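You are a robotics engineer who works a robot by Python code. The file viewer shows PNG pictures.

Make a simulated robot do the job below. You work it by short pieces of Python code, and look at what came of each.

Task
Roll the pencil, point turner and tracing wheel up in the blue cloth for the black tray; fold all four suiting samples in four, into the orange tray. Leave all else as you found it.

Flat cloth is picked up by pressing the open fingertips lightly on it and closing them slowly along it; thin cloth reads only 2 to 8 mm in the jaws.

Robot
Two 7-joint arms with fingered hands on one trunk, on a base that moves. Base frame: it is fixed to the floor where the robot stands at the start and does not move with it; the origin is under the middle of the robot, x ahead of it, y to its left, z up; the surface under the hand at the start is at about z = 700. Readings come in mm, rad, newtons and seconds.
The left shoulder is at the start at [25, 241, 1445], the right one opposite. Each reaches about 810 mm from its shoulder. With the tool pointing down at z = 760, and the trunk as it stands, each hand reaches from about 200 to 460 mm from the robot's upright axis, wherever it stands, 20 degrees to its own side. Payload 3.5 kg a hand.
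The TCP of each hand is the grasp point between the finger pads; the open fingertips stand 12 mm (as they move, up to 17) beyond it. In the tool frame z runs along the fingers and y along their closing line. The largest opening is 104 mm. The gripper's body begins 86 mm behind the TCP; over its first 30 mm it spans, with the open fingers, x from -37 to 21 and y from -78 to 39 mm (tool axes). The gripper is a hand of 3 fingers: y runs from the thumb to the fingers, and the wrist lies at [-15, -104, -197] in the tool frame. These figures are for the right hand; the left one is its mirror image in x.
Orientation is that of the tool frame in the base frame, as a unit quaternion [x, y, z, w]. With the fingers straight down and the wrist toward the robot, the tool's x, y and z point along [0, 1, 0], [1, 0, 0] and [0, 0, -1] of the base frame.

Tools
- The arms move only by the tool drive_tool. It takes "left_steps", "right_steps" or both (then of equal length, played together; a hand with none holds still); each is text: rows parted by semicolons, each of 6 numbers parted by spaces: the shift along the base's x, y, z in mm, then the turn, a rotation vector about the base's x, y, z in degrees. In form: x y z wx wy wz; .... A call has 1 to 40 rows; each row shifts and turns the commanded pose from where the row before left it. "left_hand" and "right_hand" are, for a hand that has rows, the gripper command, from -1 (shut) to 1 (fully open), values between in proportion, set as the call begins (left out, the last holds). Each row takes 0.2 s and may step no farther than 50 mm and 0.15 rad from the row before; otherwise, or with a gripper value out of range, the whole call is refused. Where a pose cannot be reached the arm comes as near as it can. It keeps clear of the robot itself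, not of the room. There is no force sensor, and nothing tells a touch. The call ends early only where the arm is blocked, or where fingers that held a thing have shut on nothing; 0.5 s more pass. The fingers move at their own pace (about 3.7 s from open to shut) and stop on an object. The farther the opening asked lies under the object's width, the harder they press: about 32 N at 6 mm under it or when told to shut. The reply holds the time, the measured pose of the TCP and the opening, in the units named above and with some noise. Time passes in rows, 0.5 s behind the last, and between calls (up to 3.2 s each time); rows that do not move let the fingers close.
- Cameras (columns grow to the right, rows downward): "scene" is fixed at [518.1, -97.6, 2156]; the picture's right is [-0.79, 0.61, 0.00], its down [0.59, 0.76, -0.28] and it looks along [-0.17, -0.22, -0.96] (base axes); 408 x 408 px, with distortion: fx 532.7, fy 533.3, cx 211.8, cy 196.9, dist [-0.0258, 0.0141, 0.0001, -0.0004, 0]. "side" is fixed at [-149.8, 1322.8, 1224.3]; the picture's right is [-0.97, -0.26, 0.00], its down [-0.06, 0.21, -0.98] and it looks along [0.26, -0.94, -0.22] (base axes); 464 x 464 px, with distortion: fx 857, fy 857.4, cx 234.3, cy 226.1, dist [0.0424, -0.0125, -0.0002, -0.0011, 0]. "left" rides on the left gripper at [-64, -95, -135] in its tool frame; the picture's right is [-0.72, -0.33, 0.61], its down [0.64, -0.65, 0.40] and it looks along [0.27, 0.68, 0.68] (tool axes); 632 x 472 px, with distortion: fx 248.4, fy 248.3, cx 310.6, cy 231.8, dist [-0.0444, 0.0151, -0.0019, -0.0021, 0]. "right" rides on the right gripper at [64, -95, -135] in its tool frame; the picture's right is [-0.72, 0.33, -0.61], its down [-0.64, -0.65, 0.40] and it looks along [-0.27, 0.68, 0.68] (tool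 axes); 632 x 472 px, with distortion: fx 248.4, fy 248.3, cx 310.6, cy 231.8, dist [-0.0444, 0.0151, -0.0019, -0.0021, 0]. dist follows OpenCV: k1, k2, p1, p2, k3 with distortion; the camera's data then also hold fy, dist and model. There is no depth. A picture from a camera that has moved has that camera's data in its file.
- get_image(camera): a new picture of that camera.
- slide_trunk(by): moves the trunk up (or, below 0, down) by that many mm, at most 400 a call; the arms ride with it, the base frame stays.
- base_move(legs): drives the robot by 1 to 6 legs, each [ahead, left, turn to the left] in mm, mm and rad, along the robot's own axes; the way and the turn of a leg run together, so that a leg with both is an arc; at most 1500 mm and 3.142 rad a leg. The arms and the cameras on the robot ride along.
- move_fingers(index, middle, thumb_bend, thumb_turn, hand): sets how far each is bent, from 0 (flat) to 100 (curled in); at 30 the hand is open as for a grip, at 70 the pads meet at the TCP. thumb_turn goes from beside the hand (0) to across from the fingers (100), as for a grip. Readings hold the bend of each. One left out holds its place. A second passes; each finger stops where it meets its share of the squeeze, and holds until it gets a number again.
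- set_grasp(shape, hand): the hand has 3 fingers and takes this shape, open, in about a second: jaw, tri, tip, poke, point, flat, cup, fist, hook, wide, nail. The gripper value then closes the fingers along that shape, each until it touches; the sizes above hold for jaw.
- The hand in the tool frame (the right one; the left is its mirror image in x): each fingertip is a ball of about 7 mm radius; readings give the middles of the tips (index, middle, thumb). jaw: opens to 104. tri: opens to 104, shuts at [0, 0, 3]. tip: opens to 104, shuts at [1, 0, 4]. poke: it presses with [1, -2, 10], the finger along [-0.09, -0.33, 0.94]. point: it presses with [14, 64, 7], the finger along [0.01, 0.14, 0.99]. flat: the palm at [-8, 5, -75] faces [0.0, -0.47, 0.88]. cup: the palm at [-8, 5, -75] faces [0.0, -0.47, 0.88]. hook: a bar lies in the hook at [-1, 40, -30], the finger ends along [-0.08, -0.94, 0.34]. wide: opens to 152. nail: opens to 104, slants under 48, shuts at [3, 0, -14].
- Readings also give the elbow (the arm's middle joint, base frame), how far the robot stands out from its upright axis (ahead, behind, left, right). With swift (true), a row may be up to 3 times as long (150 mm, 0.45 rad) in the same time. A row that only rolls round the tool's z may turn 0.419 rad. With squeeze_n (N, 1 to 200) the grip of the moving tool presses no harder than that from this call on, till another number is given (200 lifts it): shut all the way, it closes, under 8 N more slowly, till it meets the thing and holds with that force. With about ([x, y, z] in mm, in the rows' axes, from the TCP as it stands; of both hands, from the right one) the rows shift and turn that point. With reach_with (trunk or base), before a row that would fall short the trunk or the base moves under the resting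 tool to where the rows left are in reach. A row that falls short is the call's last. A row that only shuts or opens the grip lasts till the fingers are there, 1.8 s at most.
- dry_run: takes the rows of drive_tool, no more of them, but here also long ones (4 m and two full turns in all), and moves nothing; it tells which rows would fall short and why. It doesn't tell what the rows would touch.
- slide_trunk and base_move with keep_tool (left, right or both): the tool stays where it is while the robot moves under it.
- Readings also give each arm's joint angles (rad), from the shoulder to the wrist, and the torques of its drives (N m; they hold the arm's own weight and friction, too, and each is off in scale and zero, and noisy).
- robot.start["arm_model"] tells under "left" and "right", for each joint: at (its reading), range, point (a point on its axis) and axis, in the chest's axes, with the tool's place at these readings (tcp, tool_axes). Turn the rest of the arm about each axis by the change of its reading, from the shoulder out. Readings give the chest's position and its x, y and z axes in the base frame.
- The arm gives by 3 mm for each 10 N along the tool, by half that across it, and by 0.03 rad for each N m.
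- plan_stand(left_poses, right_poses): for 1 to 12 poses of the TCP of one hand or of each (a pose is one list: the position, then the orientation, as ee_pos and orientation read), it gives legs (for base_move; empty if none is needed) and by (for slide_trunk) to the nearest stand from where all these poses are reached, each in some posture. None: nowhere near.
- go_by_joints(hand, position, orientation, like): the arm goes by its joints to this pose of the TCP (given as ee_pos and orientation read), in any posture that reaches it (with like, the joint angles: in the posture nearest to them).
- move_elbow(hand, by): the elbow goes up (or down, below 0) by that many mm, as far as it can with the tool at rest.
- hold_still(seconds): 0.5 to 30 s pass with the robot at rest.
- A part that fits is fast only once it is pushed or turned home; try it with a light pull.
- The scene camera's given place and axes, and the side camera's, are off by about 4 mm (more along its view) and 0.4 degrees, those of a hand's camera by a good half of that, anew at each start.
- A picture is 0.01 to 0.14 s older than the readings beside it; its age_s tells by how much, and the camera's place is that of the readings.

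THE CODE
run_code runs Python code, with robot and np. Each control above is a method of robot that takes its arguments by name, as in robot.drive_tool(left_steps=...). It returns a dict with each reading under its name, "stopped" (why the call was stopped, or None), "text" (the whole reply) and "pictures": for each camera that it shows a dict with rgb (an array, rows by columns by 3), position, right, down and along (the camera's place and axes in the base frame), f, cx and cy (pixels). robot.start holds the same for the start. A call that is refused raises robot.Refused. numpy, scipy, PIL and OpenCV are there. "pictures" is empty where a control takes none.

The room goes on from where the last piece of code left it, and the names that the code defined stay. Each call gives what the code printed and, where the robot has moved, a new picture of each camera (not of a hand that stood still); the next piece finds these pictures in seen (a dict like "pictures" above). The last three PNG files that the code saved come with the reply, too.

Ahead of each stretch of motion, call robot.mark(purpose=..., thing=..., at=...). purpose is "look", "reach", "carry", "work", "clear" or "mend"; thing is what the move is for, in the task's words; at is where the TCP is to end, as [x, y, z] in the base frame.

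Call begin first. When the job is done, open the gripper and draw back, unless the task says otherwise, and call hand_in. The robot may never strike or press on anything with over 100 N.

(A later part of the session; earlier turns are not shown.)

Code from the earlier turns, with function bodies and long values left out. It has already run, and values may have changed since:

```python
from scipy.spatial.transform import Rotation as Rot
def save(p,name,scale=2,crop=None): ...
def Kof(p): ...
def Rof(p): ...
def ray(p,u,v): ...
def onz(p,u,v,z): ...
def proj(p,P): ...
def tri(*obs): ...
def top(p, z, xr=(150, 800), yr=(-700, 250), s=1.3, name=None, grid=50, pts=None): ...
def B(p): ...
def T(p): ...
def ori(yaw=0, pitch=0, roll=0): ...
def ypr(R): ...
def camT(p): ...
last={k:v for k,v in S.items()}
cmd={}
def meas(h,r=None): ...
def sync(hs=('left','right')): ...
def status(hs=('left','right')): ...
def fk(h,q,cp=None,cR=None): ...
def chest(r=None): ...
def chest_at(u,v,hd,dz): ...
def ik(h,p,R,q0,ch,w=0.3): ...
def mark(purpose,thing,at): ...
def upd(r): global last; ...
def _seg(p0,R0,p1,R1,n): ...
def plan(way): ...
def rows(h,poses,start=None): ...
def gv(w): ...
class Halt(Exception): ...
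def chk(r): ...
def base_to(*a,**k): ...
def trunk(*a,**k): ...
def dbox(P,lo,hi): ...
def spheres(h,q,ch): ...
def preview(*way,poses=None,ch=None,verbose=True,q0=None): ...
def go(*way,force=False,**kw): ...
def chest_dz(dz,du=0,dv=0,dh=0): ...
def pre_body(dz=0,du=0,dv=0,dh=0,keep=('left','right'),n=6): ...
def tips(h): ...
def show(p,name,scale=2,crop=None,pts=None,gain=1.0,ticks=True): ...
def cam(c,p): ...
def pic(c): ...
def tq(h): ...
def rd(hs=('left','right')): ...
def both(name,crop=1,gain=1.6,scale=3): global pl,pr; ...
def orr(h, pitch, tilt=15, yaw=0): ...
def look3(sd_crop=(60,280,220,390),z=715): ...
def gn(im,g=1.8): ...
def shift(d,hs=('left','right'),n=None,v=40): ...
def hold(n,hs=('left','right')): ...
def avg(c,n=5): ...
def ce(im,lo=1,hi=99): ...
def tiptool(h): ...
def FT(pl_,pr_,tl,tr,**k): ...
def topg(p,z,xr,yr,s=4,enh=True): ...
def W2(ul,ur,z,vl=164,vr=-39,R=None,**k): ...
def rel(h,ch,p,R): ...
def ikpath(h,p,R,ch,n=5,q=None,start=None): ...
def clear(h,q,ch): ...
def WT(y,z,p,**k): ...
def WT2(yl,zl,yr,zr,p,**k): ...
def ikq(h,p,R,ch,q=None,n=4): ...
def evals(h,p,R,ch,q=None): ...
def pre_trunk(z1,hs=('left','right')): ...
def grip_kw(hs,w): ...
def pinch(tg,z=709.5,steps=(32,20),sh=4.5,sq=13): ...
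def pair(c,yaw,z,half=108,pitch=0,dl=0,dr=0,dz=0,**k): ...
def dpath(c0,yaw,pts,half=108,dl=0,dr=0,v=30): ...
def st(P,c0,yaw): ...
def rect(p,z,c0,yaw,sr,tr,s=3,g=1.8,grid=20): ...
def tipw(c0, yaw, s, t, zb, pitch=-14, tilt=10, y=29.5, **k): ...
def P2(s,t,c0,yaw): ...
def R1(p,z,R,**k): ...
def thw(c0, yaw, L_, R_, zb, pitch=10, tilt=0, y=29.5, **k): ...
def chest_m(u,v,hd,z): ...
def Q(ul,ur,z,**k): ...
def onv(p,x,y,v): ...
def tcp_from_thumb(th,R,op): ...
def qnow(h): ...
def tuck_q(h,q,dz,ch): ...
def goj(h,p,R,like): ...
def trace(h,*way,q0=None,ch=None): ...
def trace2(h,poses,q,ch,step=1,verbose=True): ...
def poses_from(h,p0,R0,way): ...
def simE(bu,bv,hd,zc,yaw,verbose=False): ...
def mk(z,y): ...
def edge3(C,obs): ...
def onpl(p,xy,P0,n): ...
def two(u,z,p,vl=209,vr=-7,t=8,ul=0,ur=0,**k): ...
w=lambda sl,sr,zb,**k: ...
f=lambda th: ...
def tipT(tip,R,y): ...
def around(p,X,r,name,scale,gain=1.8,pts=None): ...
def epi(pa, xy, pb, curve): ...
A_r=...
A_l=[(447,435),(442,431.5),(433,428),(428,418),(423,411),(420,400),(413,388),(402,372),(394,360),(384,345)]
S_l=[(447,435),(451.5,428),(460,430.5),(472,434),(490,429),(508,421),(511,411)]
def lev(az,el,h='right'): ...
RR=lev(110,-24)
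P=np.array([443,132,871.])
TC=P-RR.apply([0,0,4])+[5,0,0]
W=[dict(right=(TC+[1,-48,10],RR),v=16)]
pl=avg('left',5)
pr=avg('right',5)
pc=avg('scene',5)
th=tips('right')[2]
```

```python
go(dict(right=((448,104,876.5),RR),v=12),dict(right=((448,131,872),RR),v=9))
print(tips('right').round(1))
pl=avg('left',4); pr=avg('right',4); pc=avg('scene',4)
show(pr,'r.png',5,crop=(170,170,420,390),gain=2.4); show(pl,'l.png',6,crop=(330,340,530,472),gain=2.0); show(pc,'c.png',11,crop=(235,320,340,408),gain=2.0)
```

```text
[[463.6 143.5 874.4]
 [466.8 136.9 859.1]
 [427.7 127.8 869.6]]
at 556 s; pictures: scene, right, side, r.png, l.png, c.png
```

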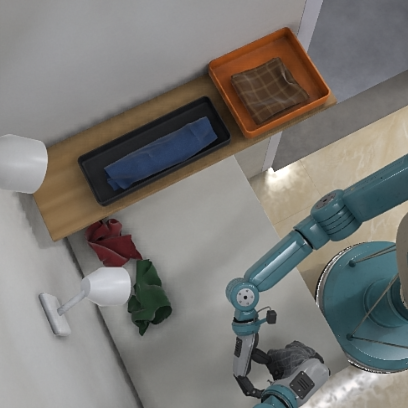

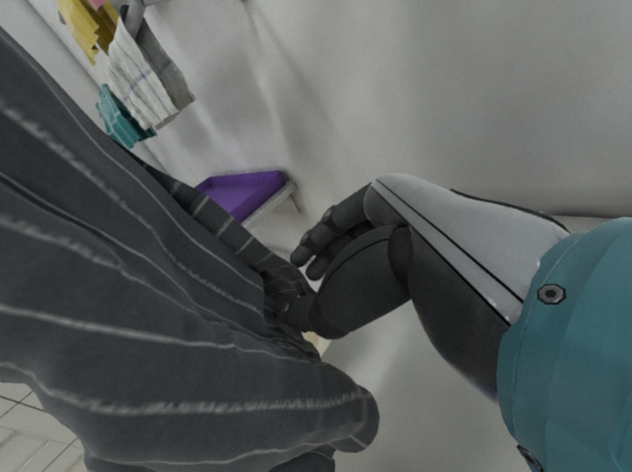

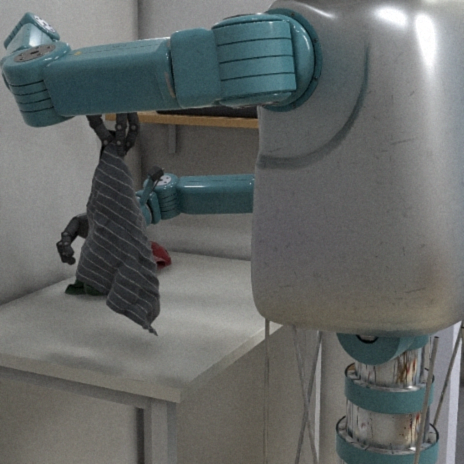

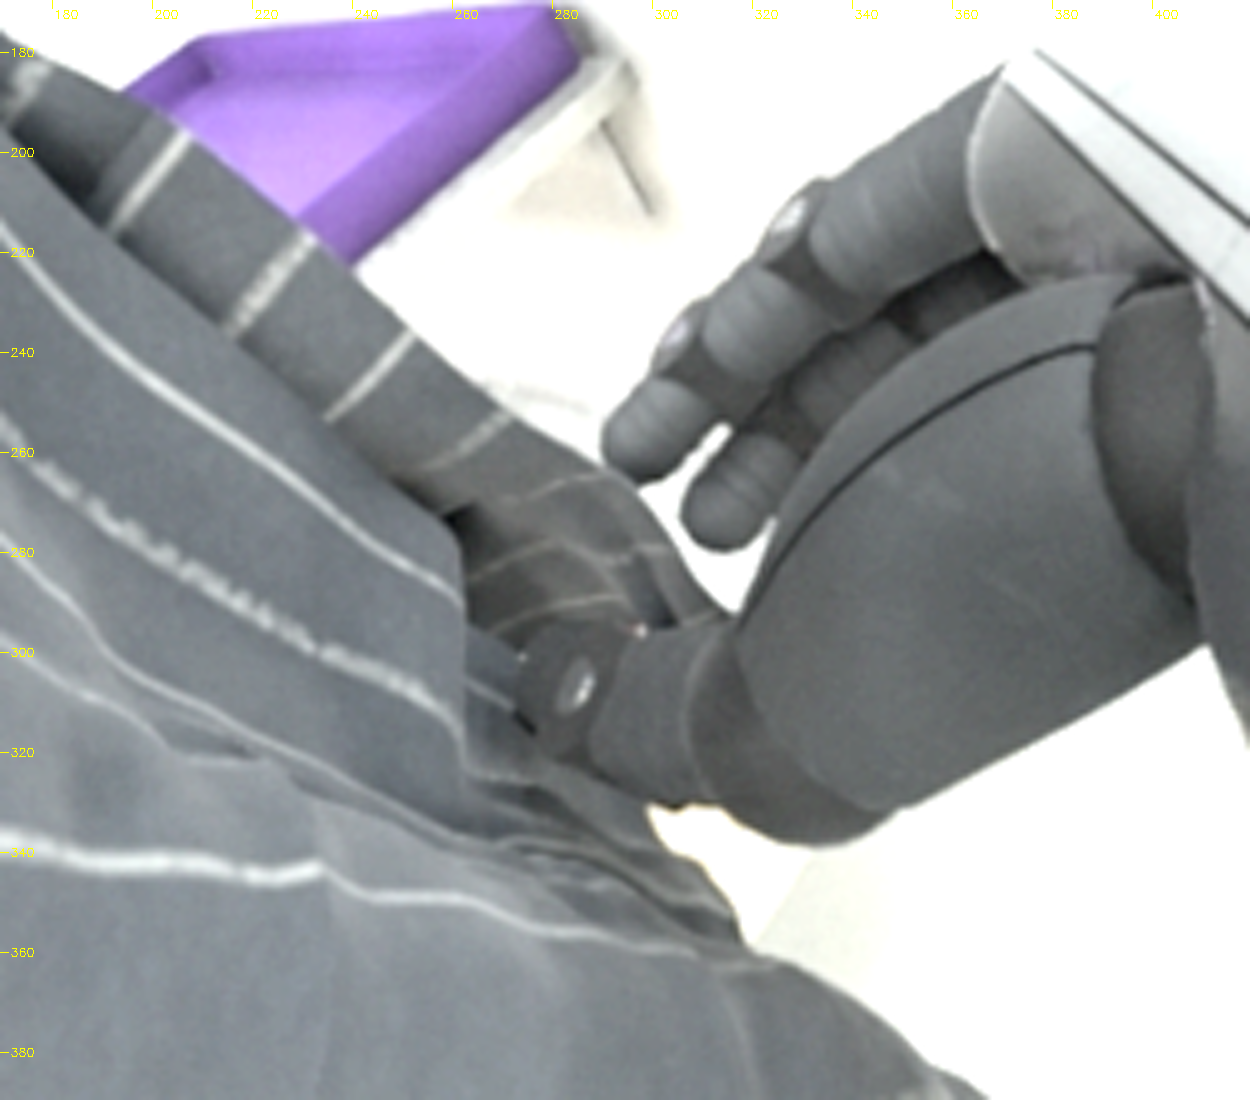

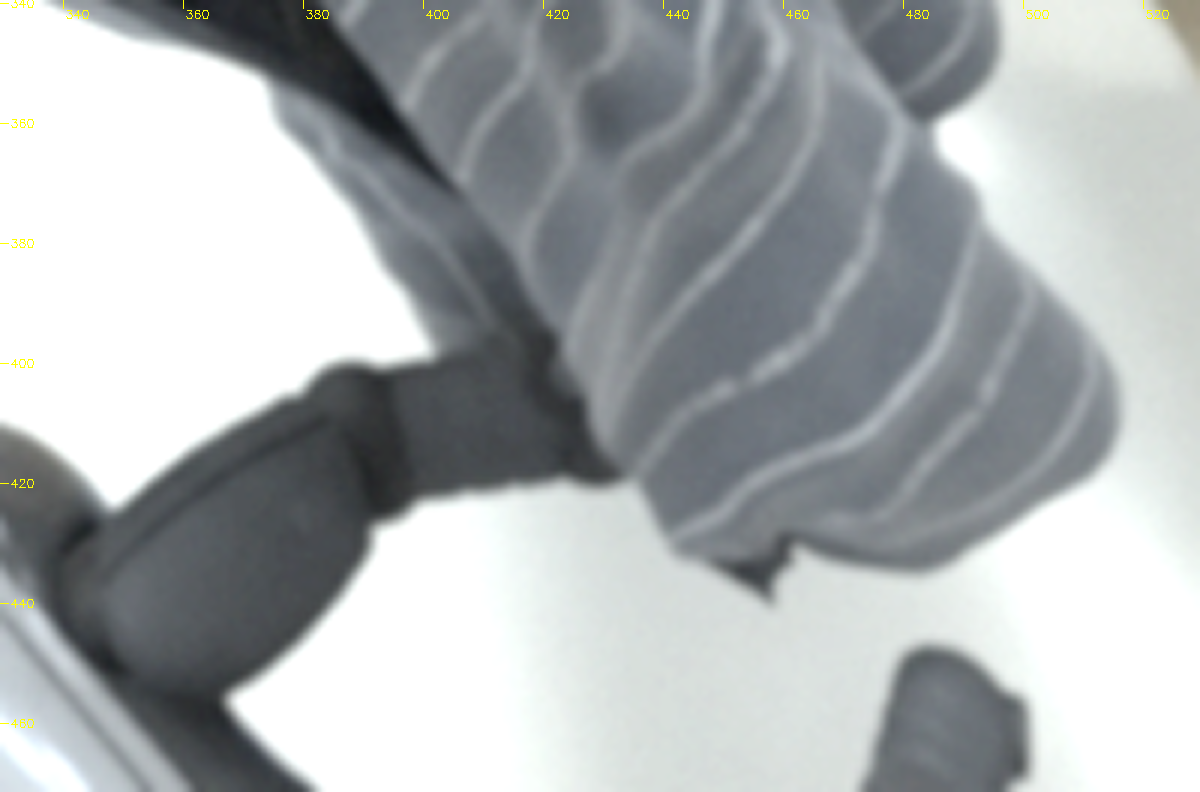

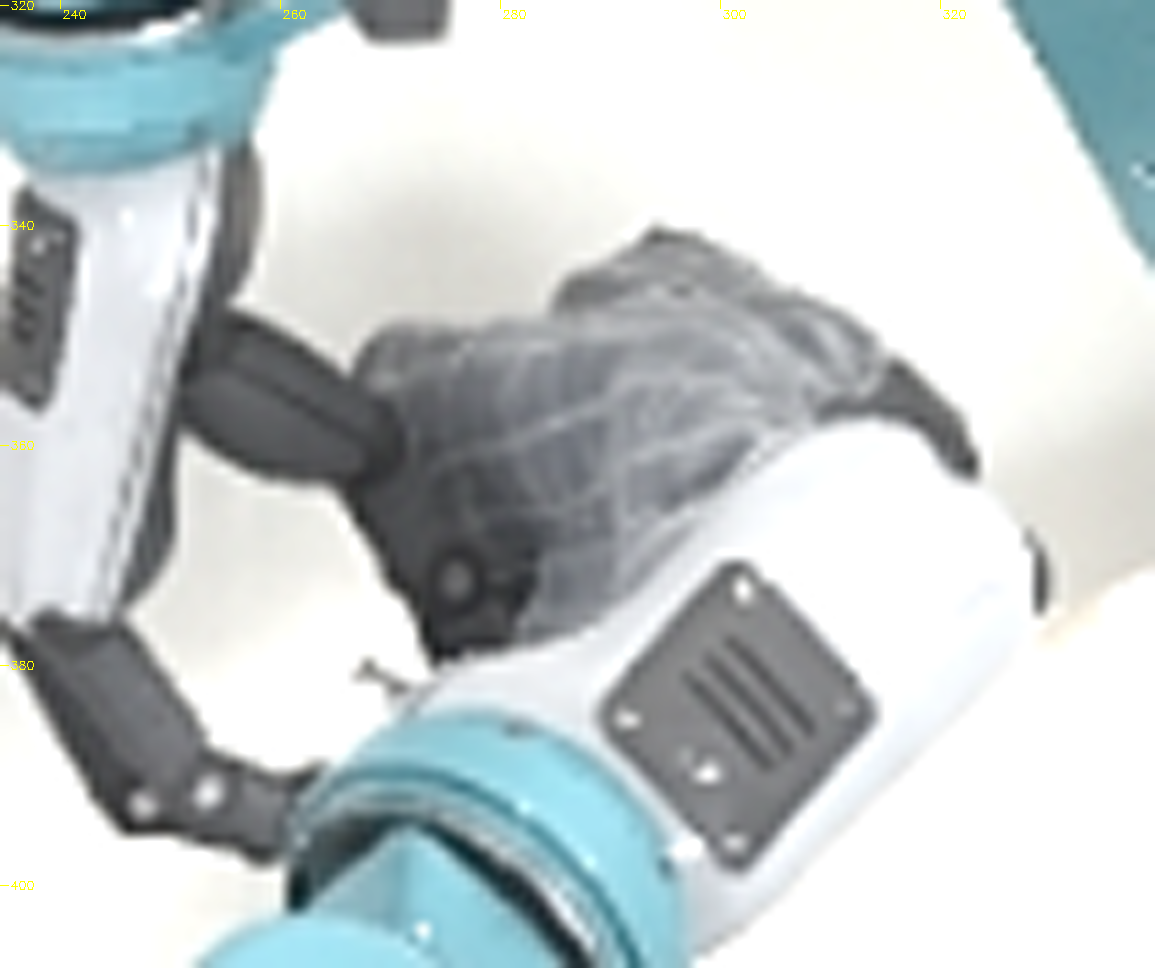

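```python
go(dict(right=((449,137,871.5),RR),n=3),dict(right=((448,138,871.5),RR),n=3),R=0,squeeze_n=13)
print(last['right_width'],tiptool('right').round(1))
pl=avg('left',4); pr=avg('right',4)
show(pr,'r.png',5,crop=(170,170,420,390),gain=2.4); show(pl,'l.png',6,crop=(330,340,530,472),gain=2.0)
```

```text
0.0 [[  6.8   3.1   5.3]
 [-11.5   1.2   4.4]
 [  0.4  -9.1   3.5]]
at 558 s; pictures: scene, right, side, r.png, l.png
```

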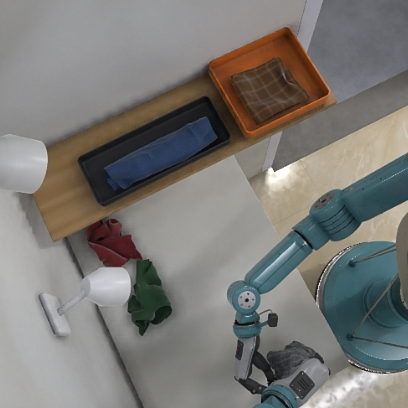

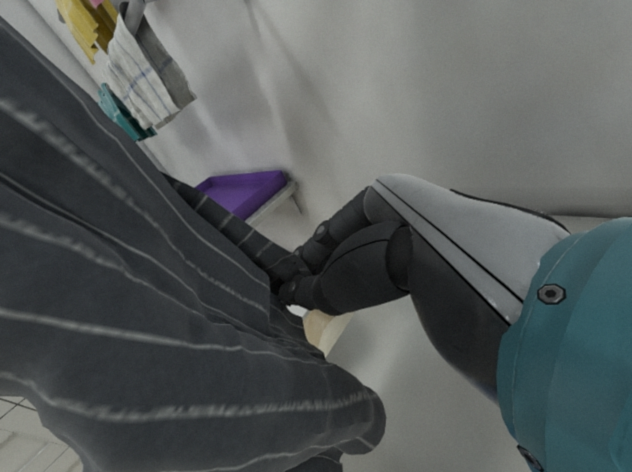

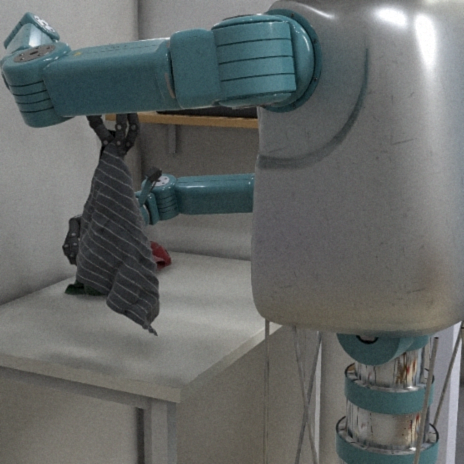

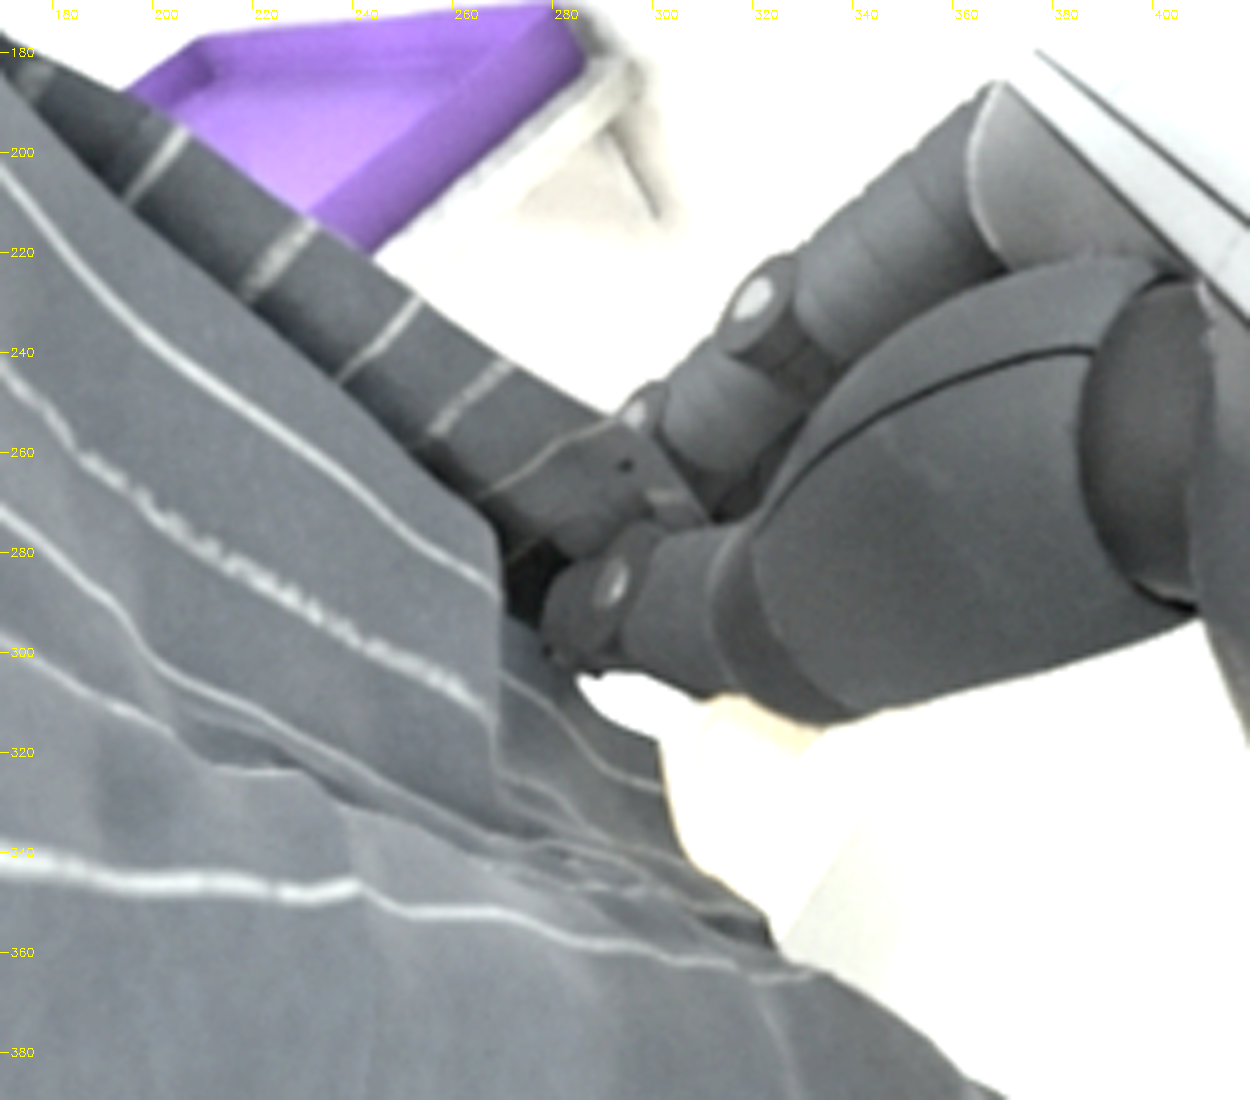

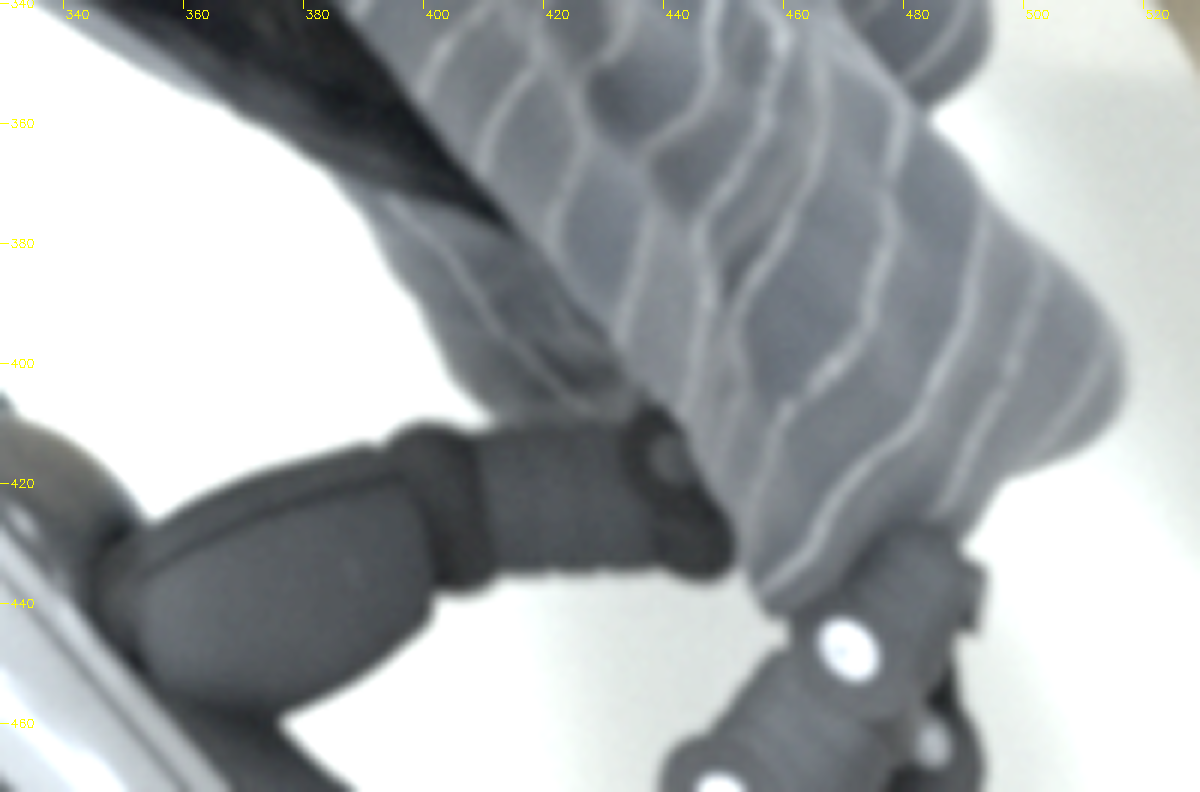

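```python
def slerp(R0,R1,k): return Rot.from_rotvec((R1*R0.inv()).as_rotvec()*k)*R0
RH=ori(70,-15); R0=cmd['right'][1]
W=[dict(right=((455,90,900),slerp(R0,RH,0.25)),left=((382,150,1045),ori(-158,10)),v=18),
   dict(right=((450,48,970),slerp(R0,RH,0.65)),left=((392,175,1020),ori(-150,6)),v=20),
   dict(right=((432,35,1050),RH),left=((400,185,975),ori(-140,2)),v=22)]
preview(*W); go(*W,dry=True)
```

```text
left 14 rows; clearance (183, 'wall', 11, 0) ik err 0.0 end elbow [ 312.  448. 1108.] q [ 1.3   0.58 -1.02  1.43  1.88 -1.73 -1.36] ext 475
right 14 rows; clearance (74, 'lamp', 11, 6) ik err 0.0 end elbow [ 222. -167. 1153.] q [ 1.5   0.05 -0.94  1.18  1.29 -1.7  -0.44] ext 514
14 rows every row is in reach
left fingertips at the last pose, as now bent (base frame): [[422.0, 112.0, 971.0], [431.0, 99.0, 970.0], [434.0, 112.0, 970.0]]
right fingertips at the last pose, as now bent (base frame): [[428.0, -41.0, 1044.0], [440.0, -51.0, 1045.0], [429.0, -51.0, 1048.0]]
at 559 s; pictures: scene, side
```

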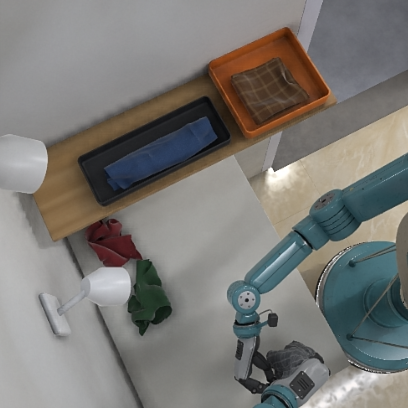

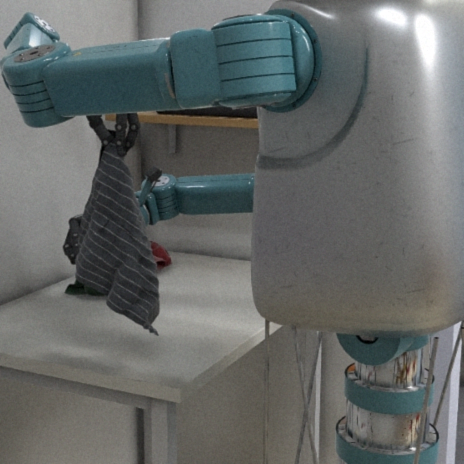

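```python
mark('work','grey suiting sample, hang it from its corner',(432,35,1050))
go(*W); status()
pl=avg('left',3); pr=avg('right',3); ps=avg('side',4); pc=avg('scene',3)
show(pr,'r.png',2,gain=1.6); show(ps,'s.png',4,crop=(20,80,280,360),gain=1.8); show(pl,'l.png',2,gain=1.6)
```

```text
left pos [399.7 181.6 976.6] ypr [-140.5    2.     0.7] err [-0.3 -3.4  1.6] w 0.0 elbow [ 318.  458. 1145.] q [ 1.47  0.64 -1.29  1.44  2.04 -1.58 -1.43]
right pos [ 432.2   37.  1047.5] ypr [ 70.2 -15.2  -0.4] err [ 0.2  2.  -2.5] w 0.0 elbow [ 222. -170. 1158.] q [ 1.52  0.06 -0.99  1.18  1.32 -1.66 -0.44]
t 562.5 base [-82. 140.] -12.7 chest [ -37.  131. 1200.] stopped None
at 563 s; pictures: scene, right, left, side, r.png, s.png, l.png
```

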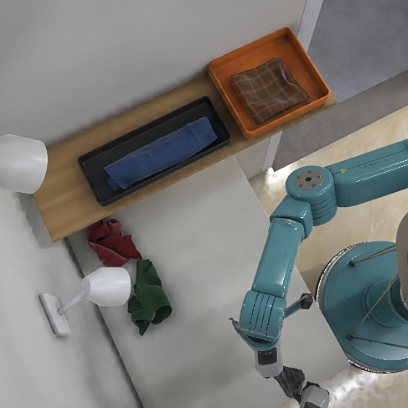

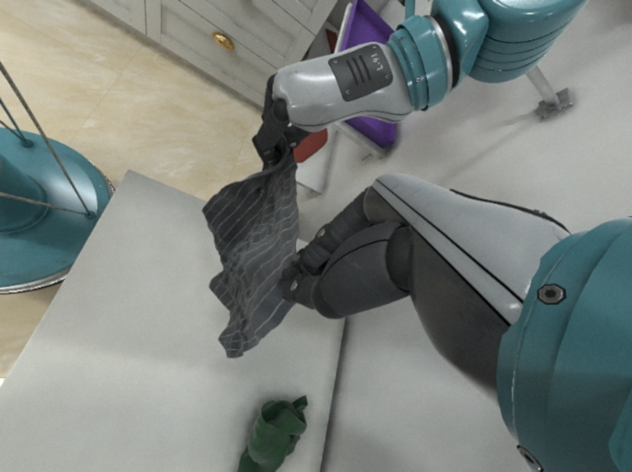

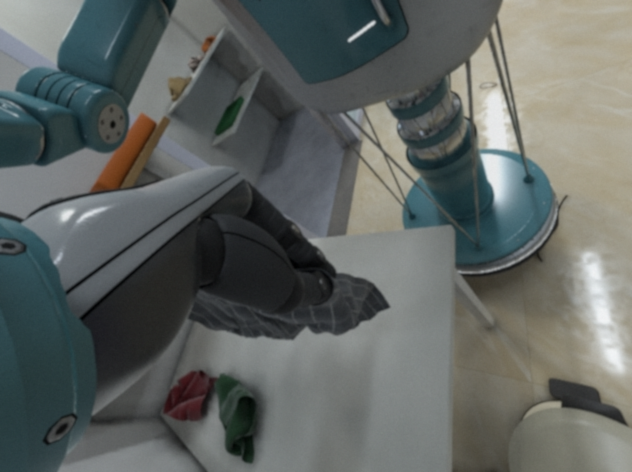

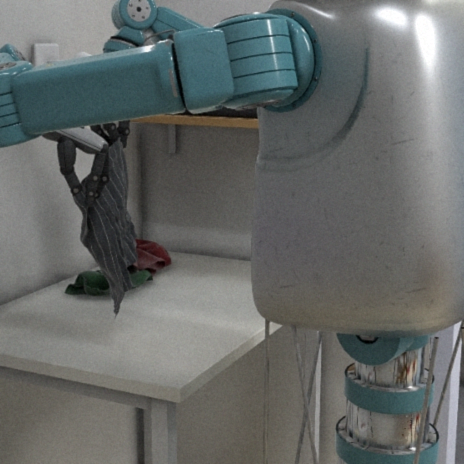

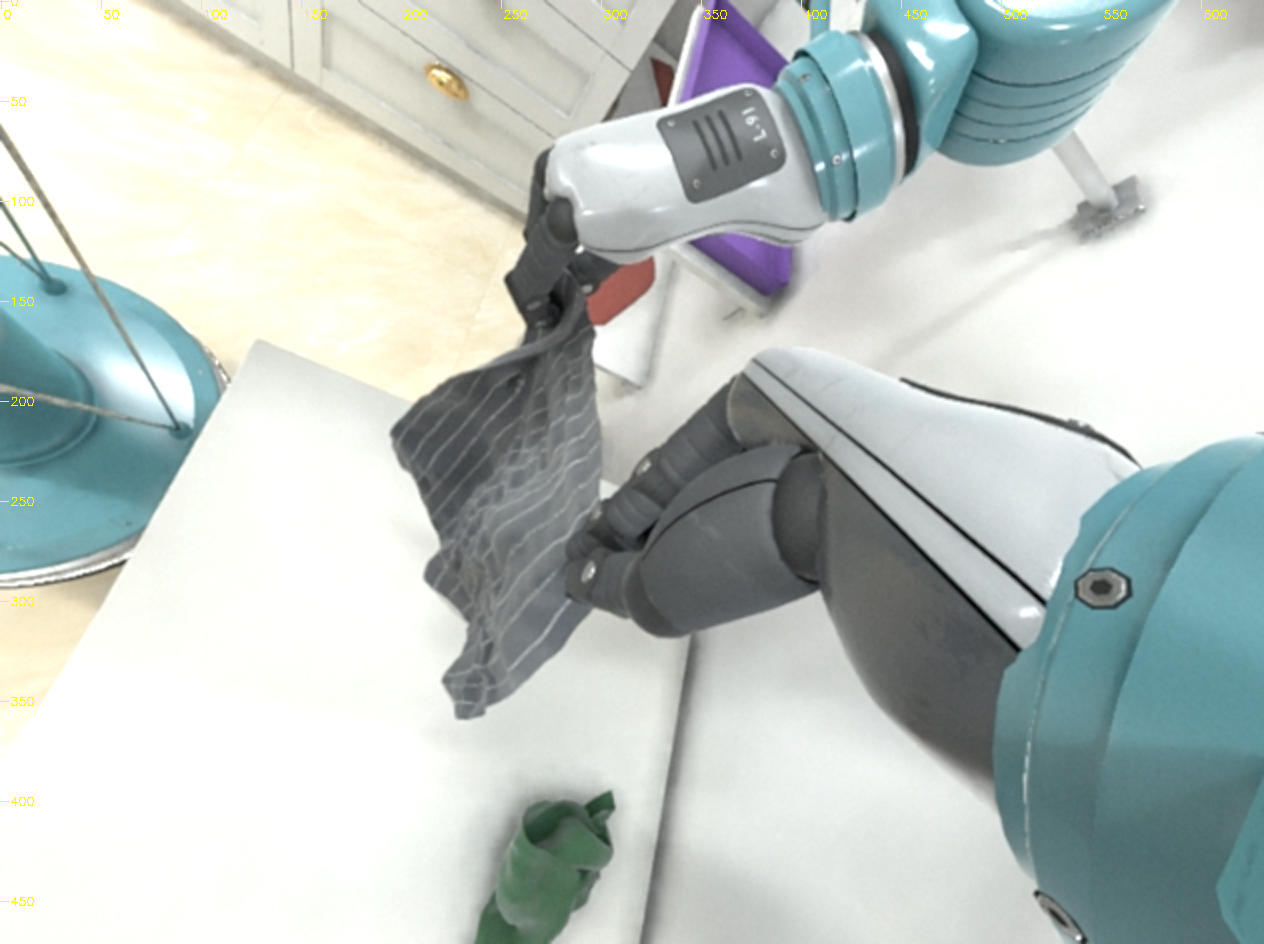

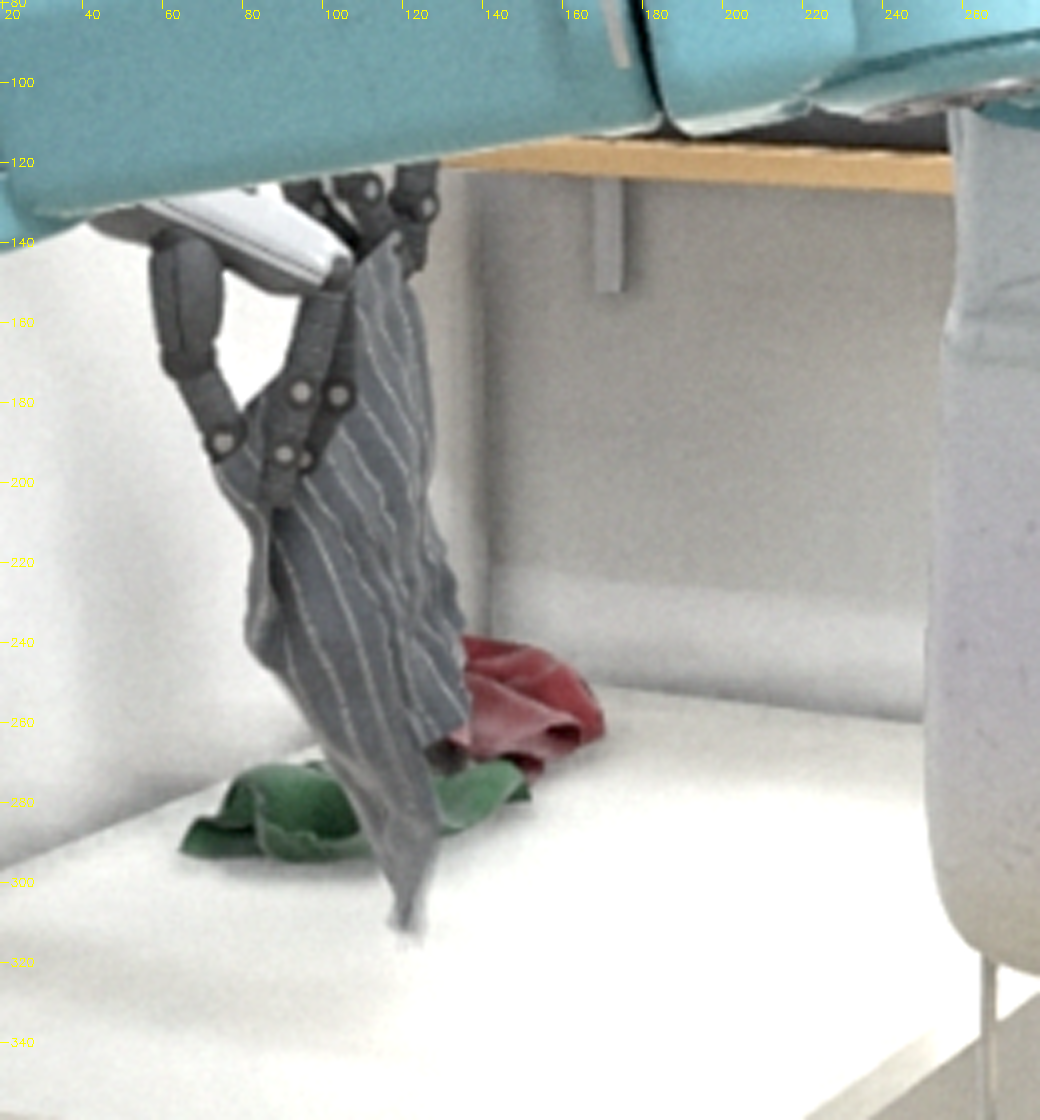

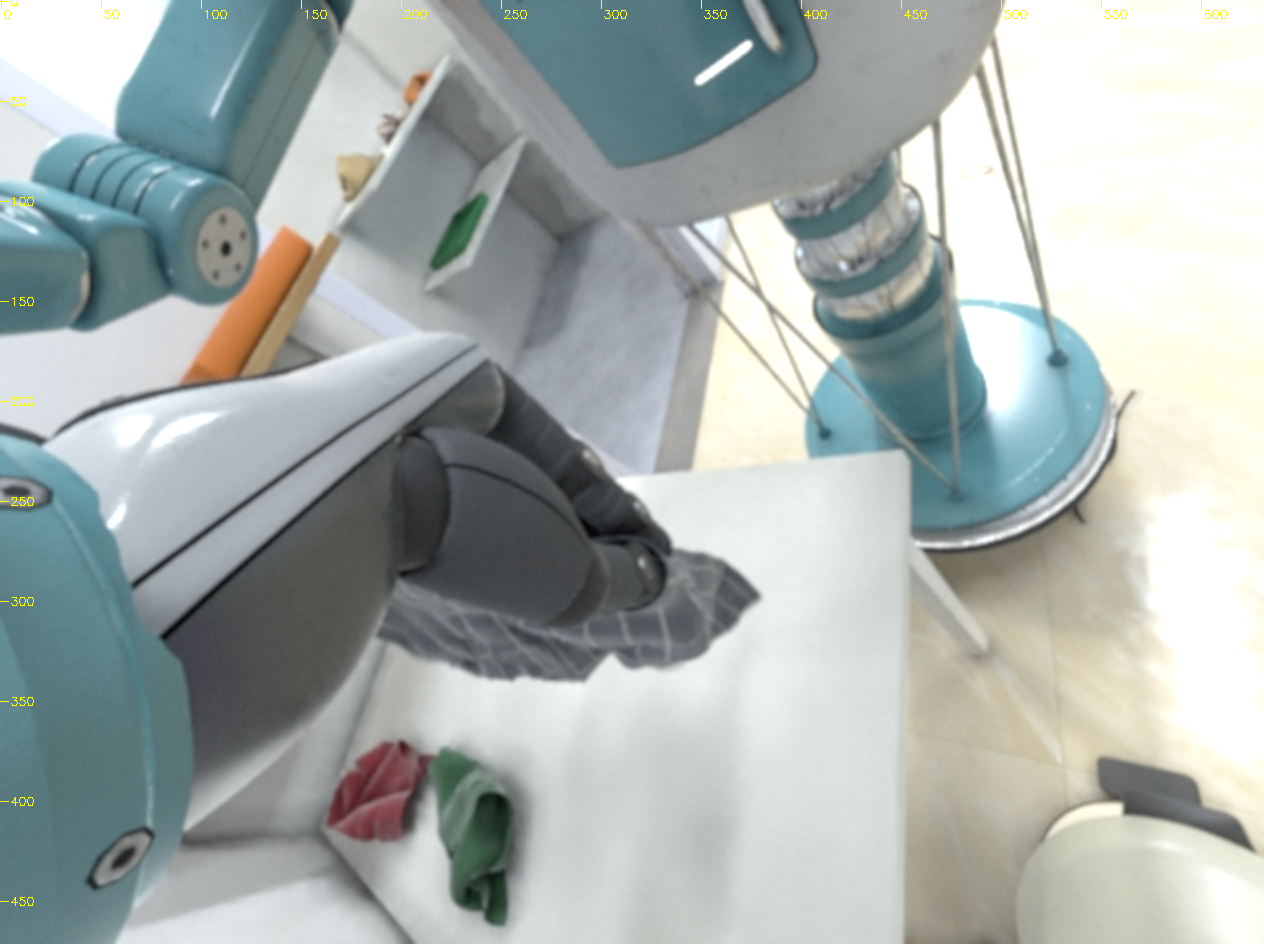

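```python
mark('clear','grey suiting sample',(420,235,930))
go(dict(left=((404,160,968),ori(-140,2)),n=2))
go(dict(left=((404,158,970),ori(-140,2)),n=4),dict(left=((402,172,1000),ori(-132,6)),n=3),L=30)
ps=avg('side',3); pr=avg('right',3)
show(pr,'r.png',2,gain=1.6); show(ps,'s.png',4,crop=(20,80,280,360),gain=1.8); status()
```

```text
left pos [402.3 171.9 999.6] ypr [-132.3    5.9   -0. ] err [ 0.3 -0.1 -0.4] w 30.0 elbow [ 316.  464. 1146.] q [ 1.46  0.65 -1.23  1.44  2.08 -1.54 -1.3 ]
right pos [ 432.8   34.5 1048.4] ypr [ 70.2 -15.1  -0.1] err [ 0.8 -0.5 -1.6] w 0.0 elbow [ 222. -171. 1158.] q [ 1.52  0.06 -0.98  1.18  1.32 -1.67 -0.44]
t 566.8 base [-82. 140.] -12.7 chest [ -37.  131. 1200.] stopped None
at 567 s; pictures: scene, left, side, r.png, s.png
```

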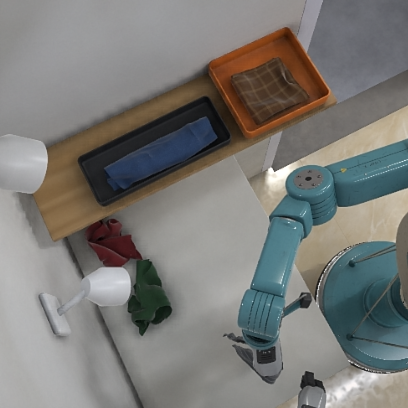

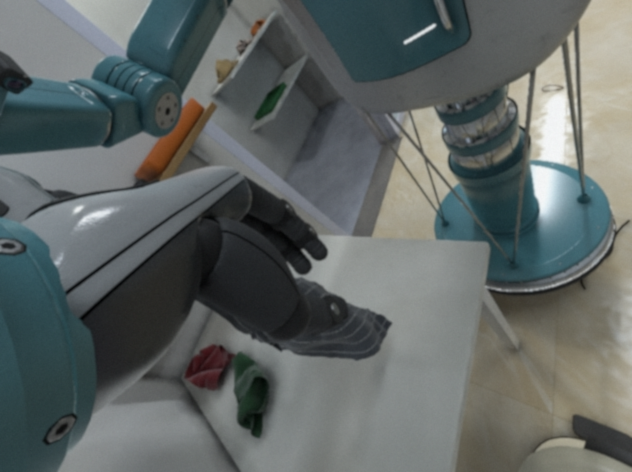

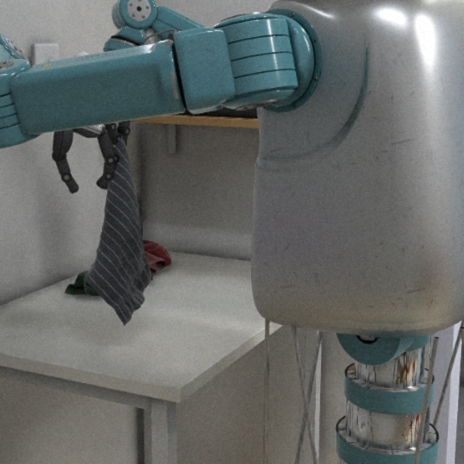

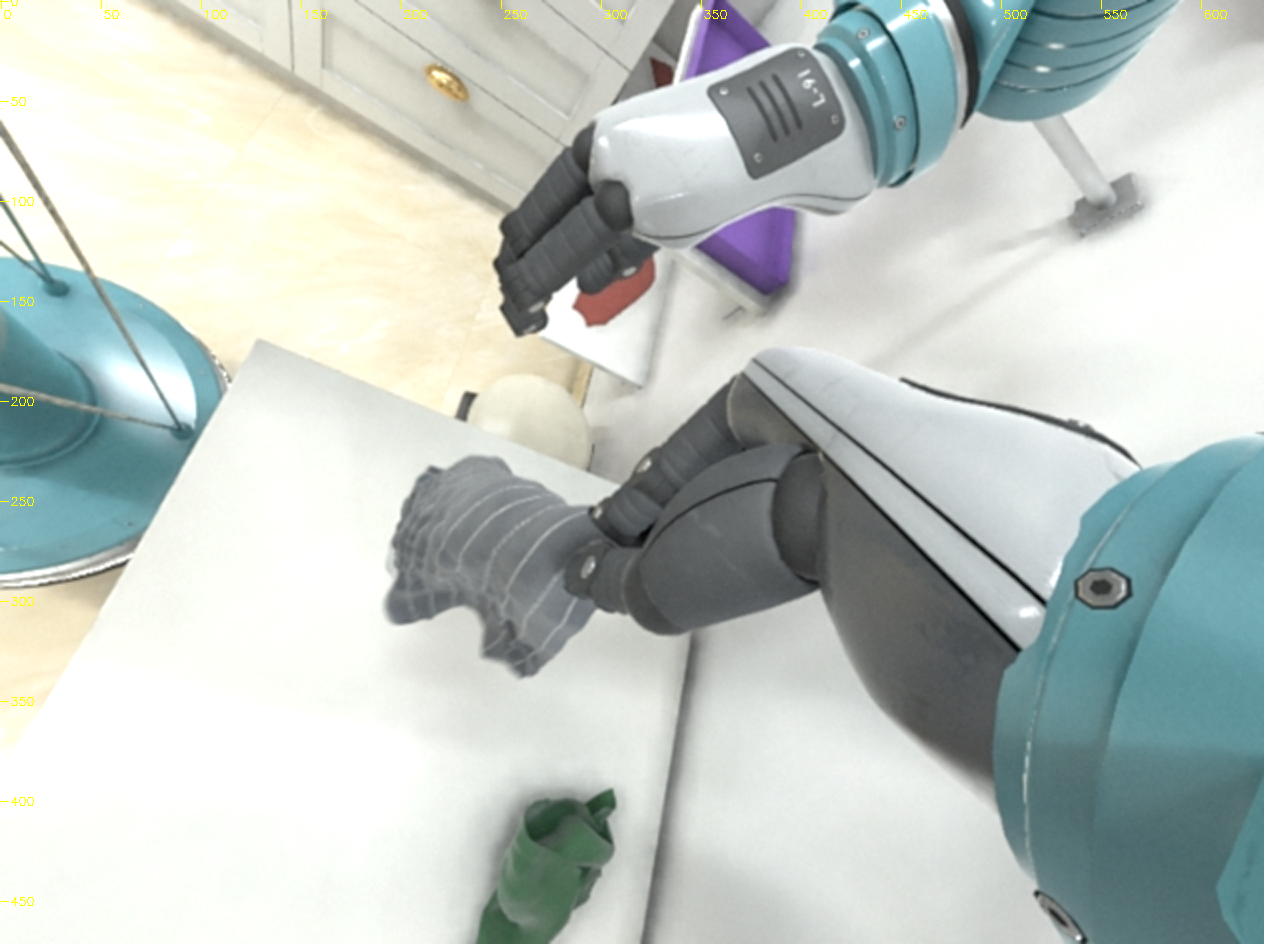

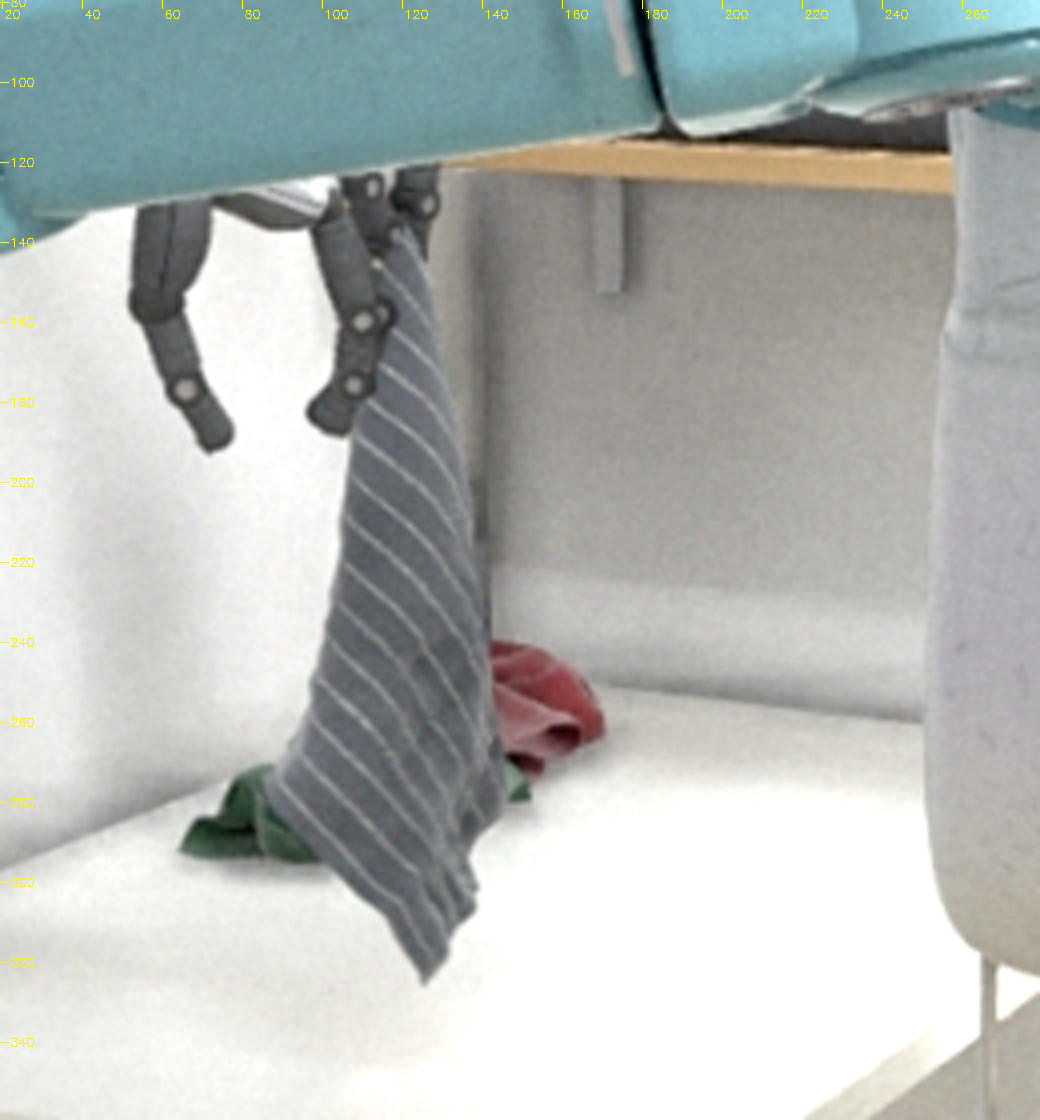

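```python
RLv=lev(-100,-25,'left'); RL0=cmd['left'][1]
W=[dict(right=((425,38,1055),ori(110,-15)),left=((412,205,950),slerp(RL0,RLv,0.45))),
   dict(right=((415,40,1060),ori(150,-15)),left=((425,200,880),slerp(RL0,RLv,0.92))),
   dict(right=((415,40,1060),ori(155,-15)),left=((425,195,868),RLv),n=2)]
preview(*W); go(*W,dry=True)
print((RLv*RL0.inv()).magnitude())
pl=avg('left',4); pr=avg('right',4); ps=avg('side',4); pc=avg('scene',4)
show(pl,'l.png',4,crop=(200,230,440,400),gain=1.8); show(pc,'c.png',10,crop=(205,310,315,408),gain=2.0); show(ps,'s.png',6,crop=(60,120,170,340),gain=1.8)
```

```text
left 19 rows; clearance (188, 'table', 14, 18) ik err 0.0 end elbow [ 180.  583. 1051.] q [ 0.61  1.05 -1.06  1.77  2.64 -0.13 -0.42] ext 413
right 19 rows; clearance (129, 'otray', 5, 0) ik err 0.0 end elbow [ 229. -109. 1236.] q [ 1.83 -0.12 -1.47  0.74  1.94 -1.89 -1.98] ext 562
19 rows every row is in reach
left fingertips at the last pose, as now bent (base frame): [[472.0, 100.0, 872.0], [474.0, 107.0, 856.0], [431.0, 120.0, 867.0]]
right fingertips at the last pose, as now bent (base frame): [[410.0, -38.0, 1053.0], [426.0, -31.0, 1058.0], [419.0, -40.0, 1058.0]]
2.2461372941907607
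at 570 s; pictures: scene, side, l.png, c.png, s.png
```

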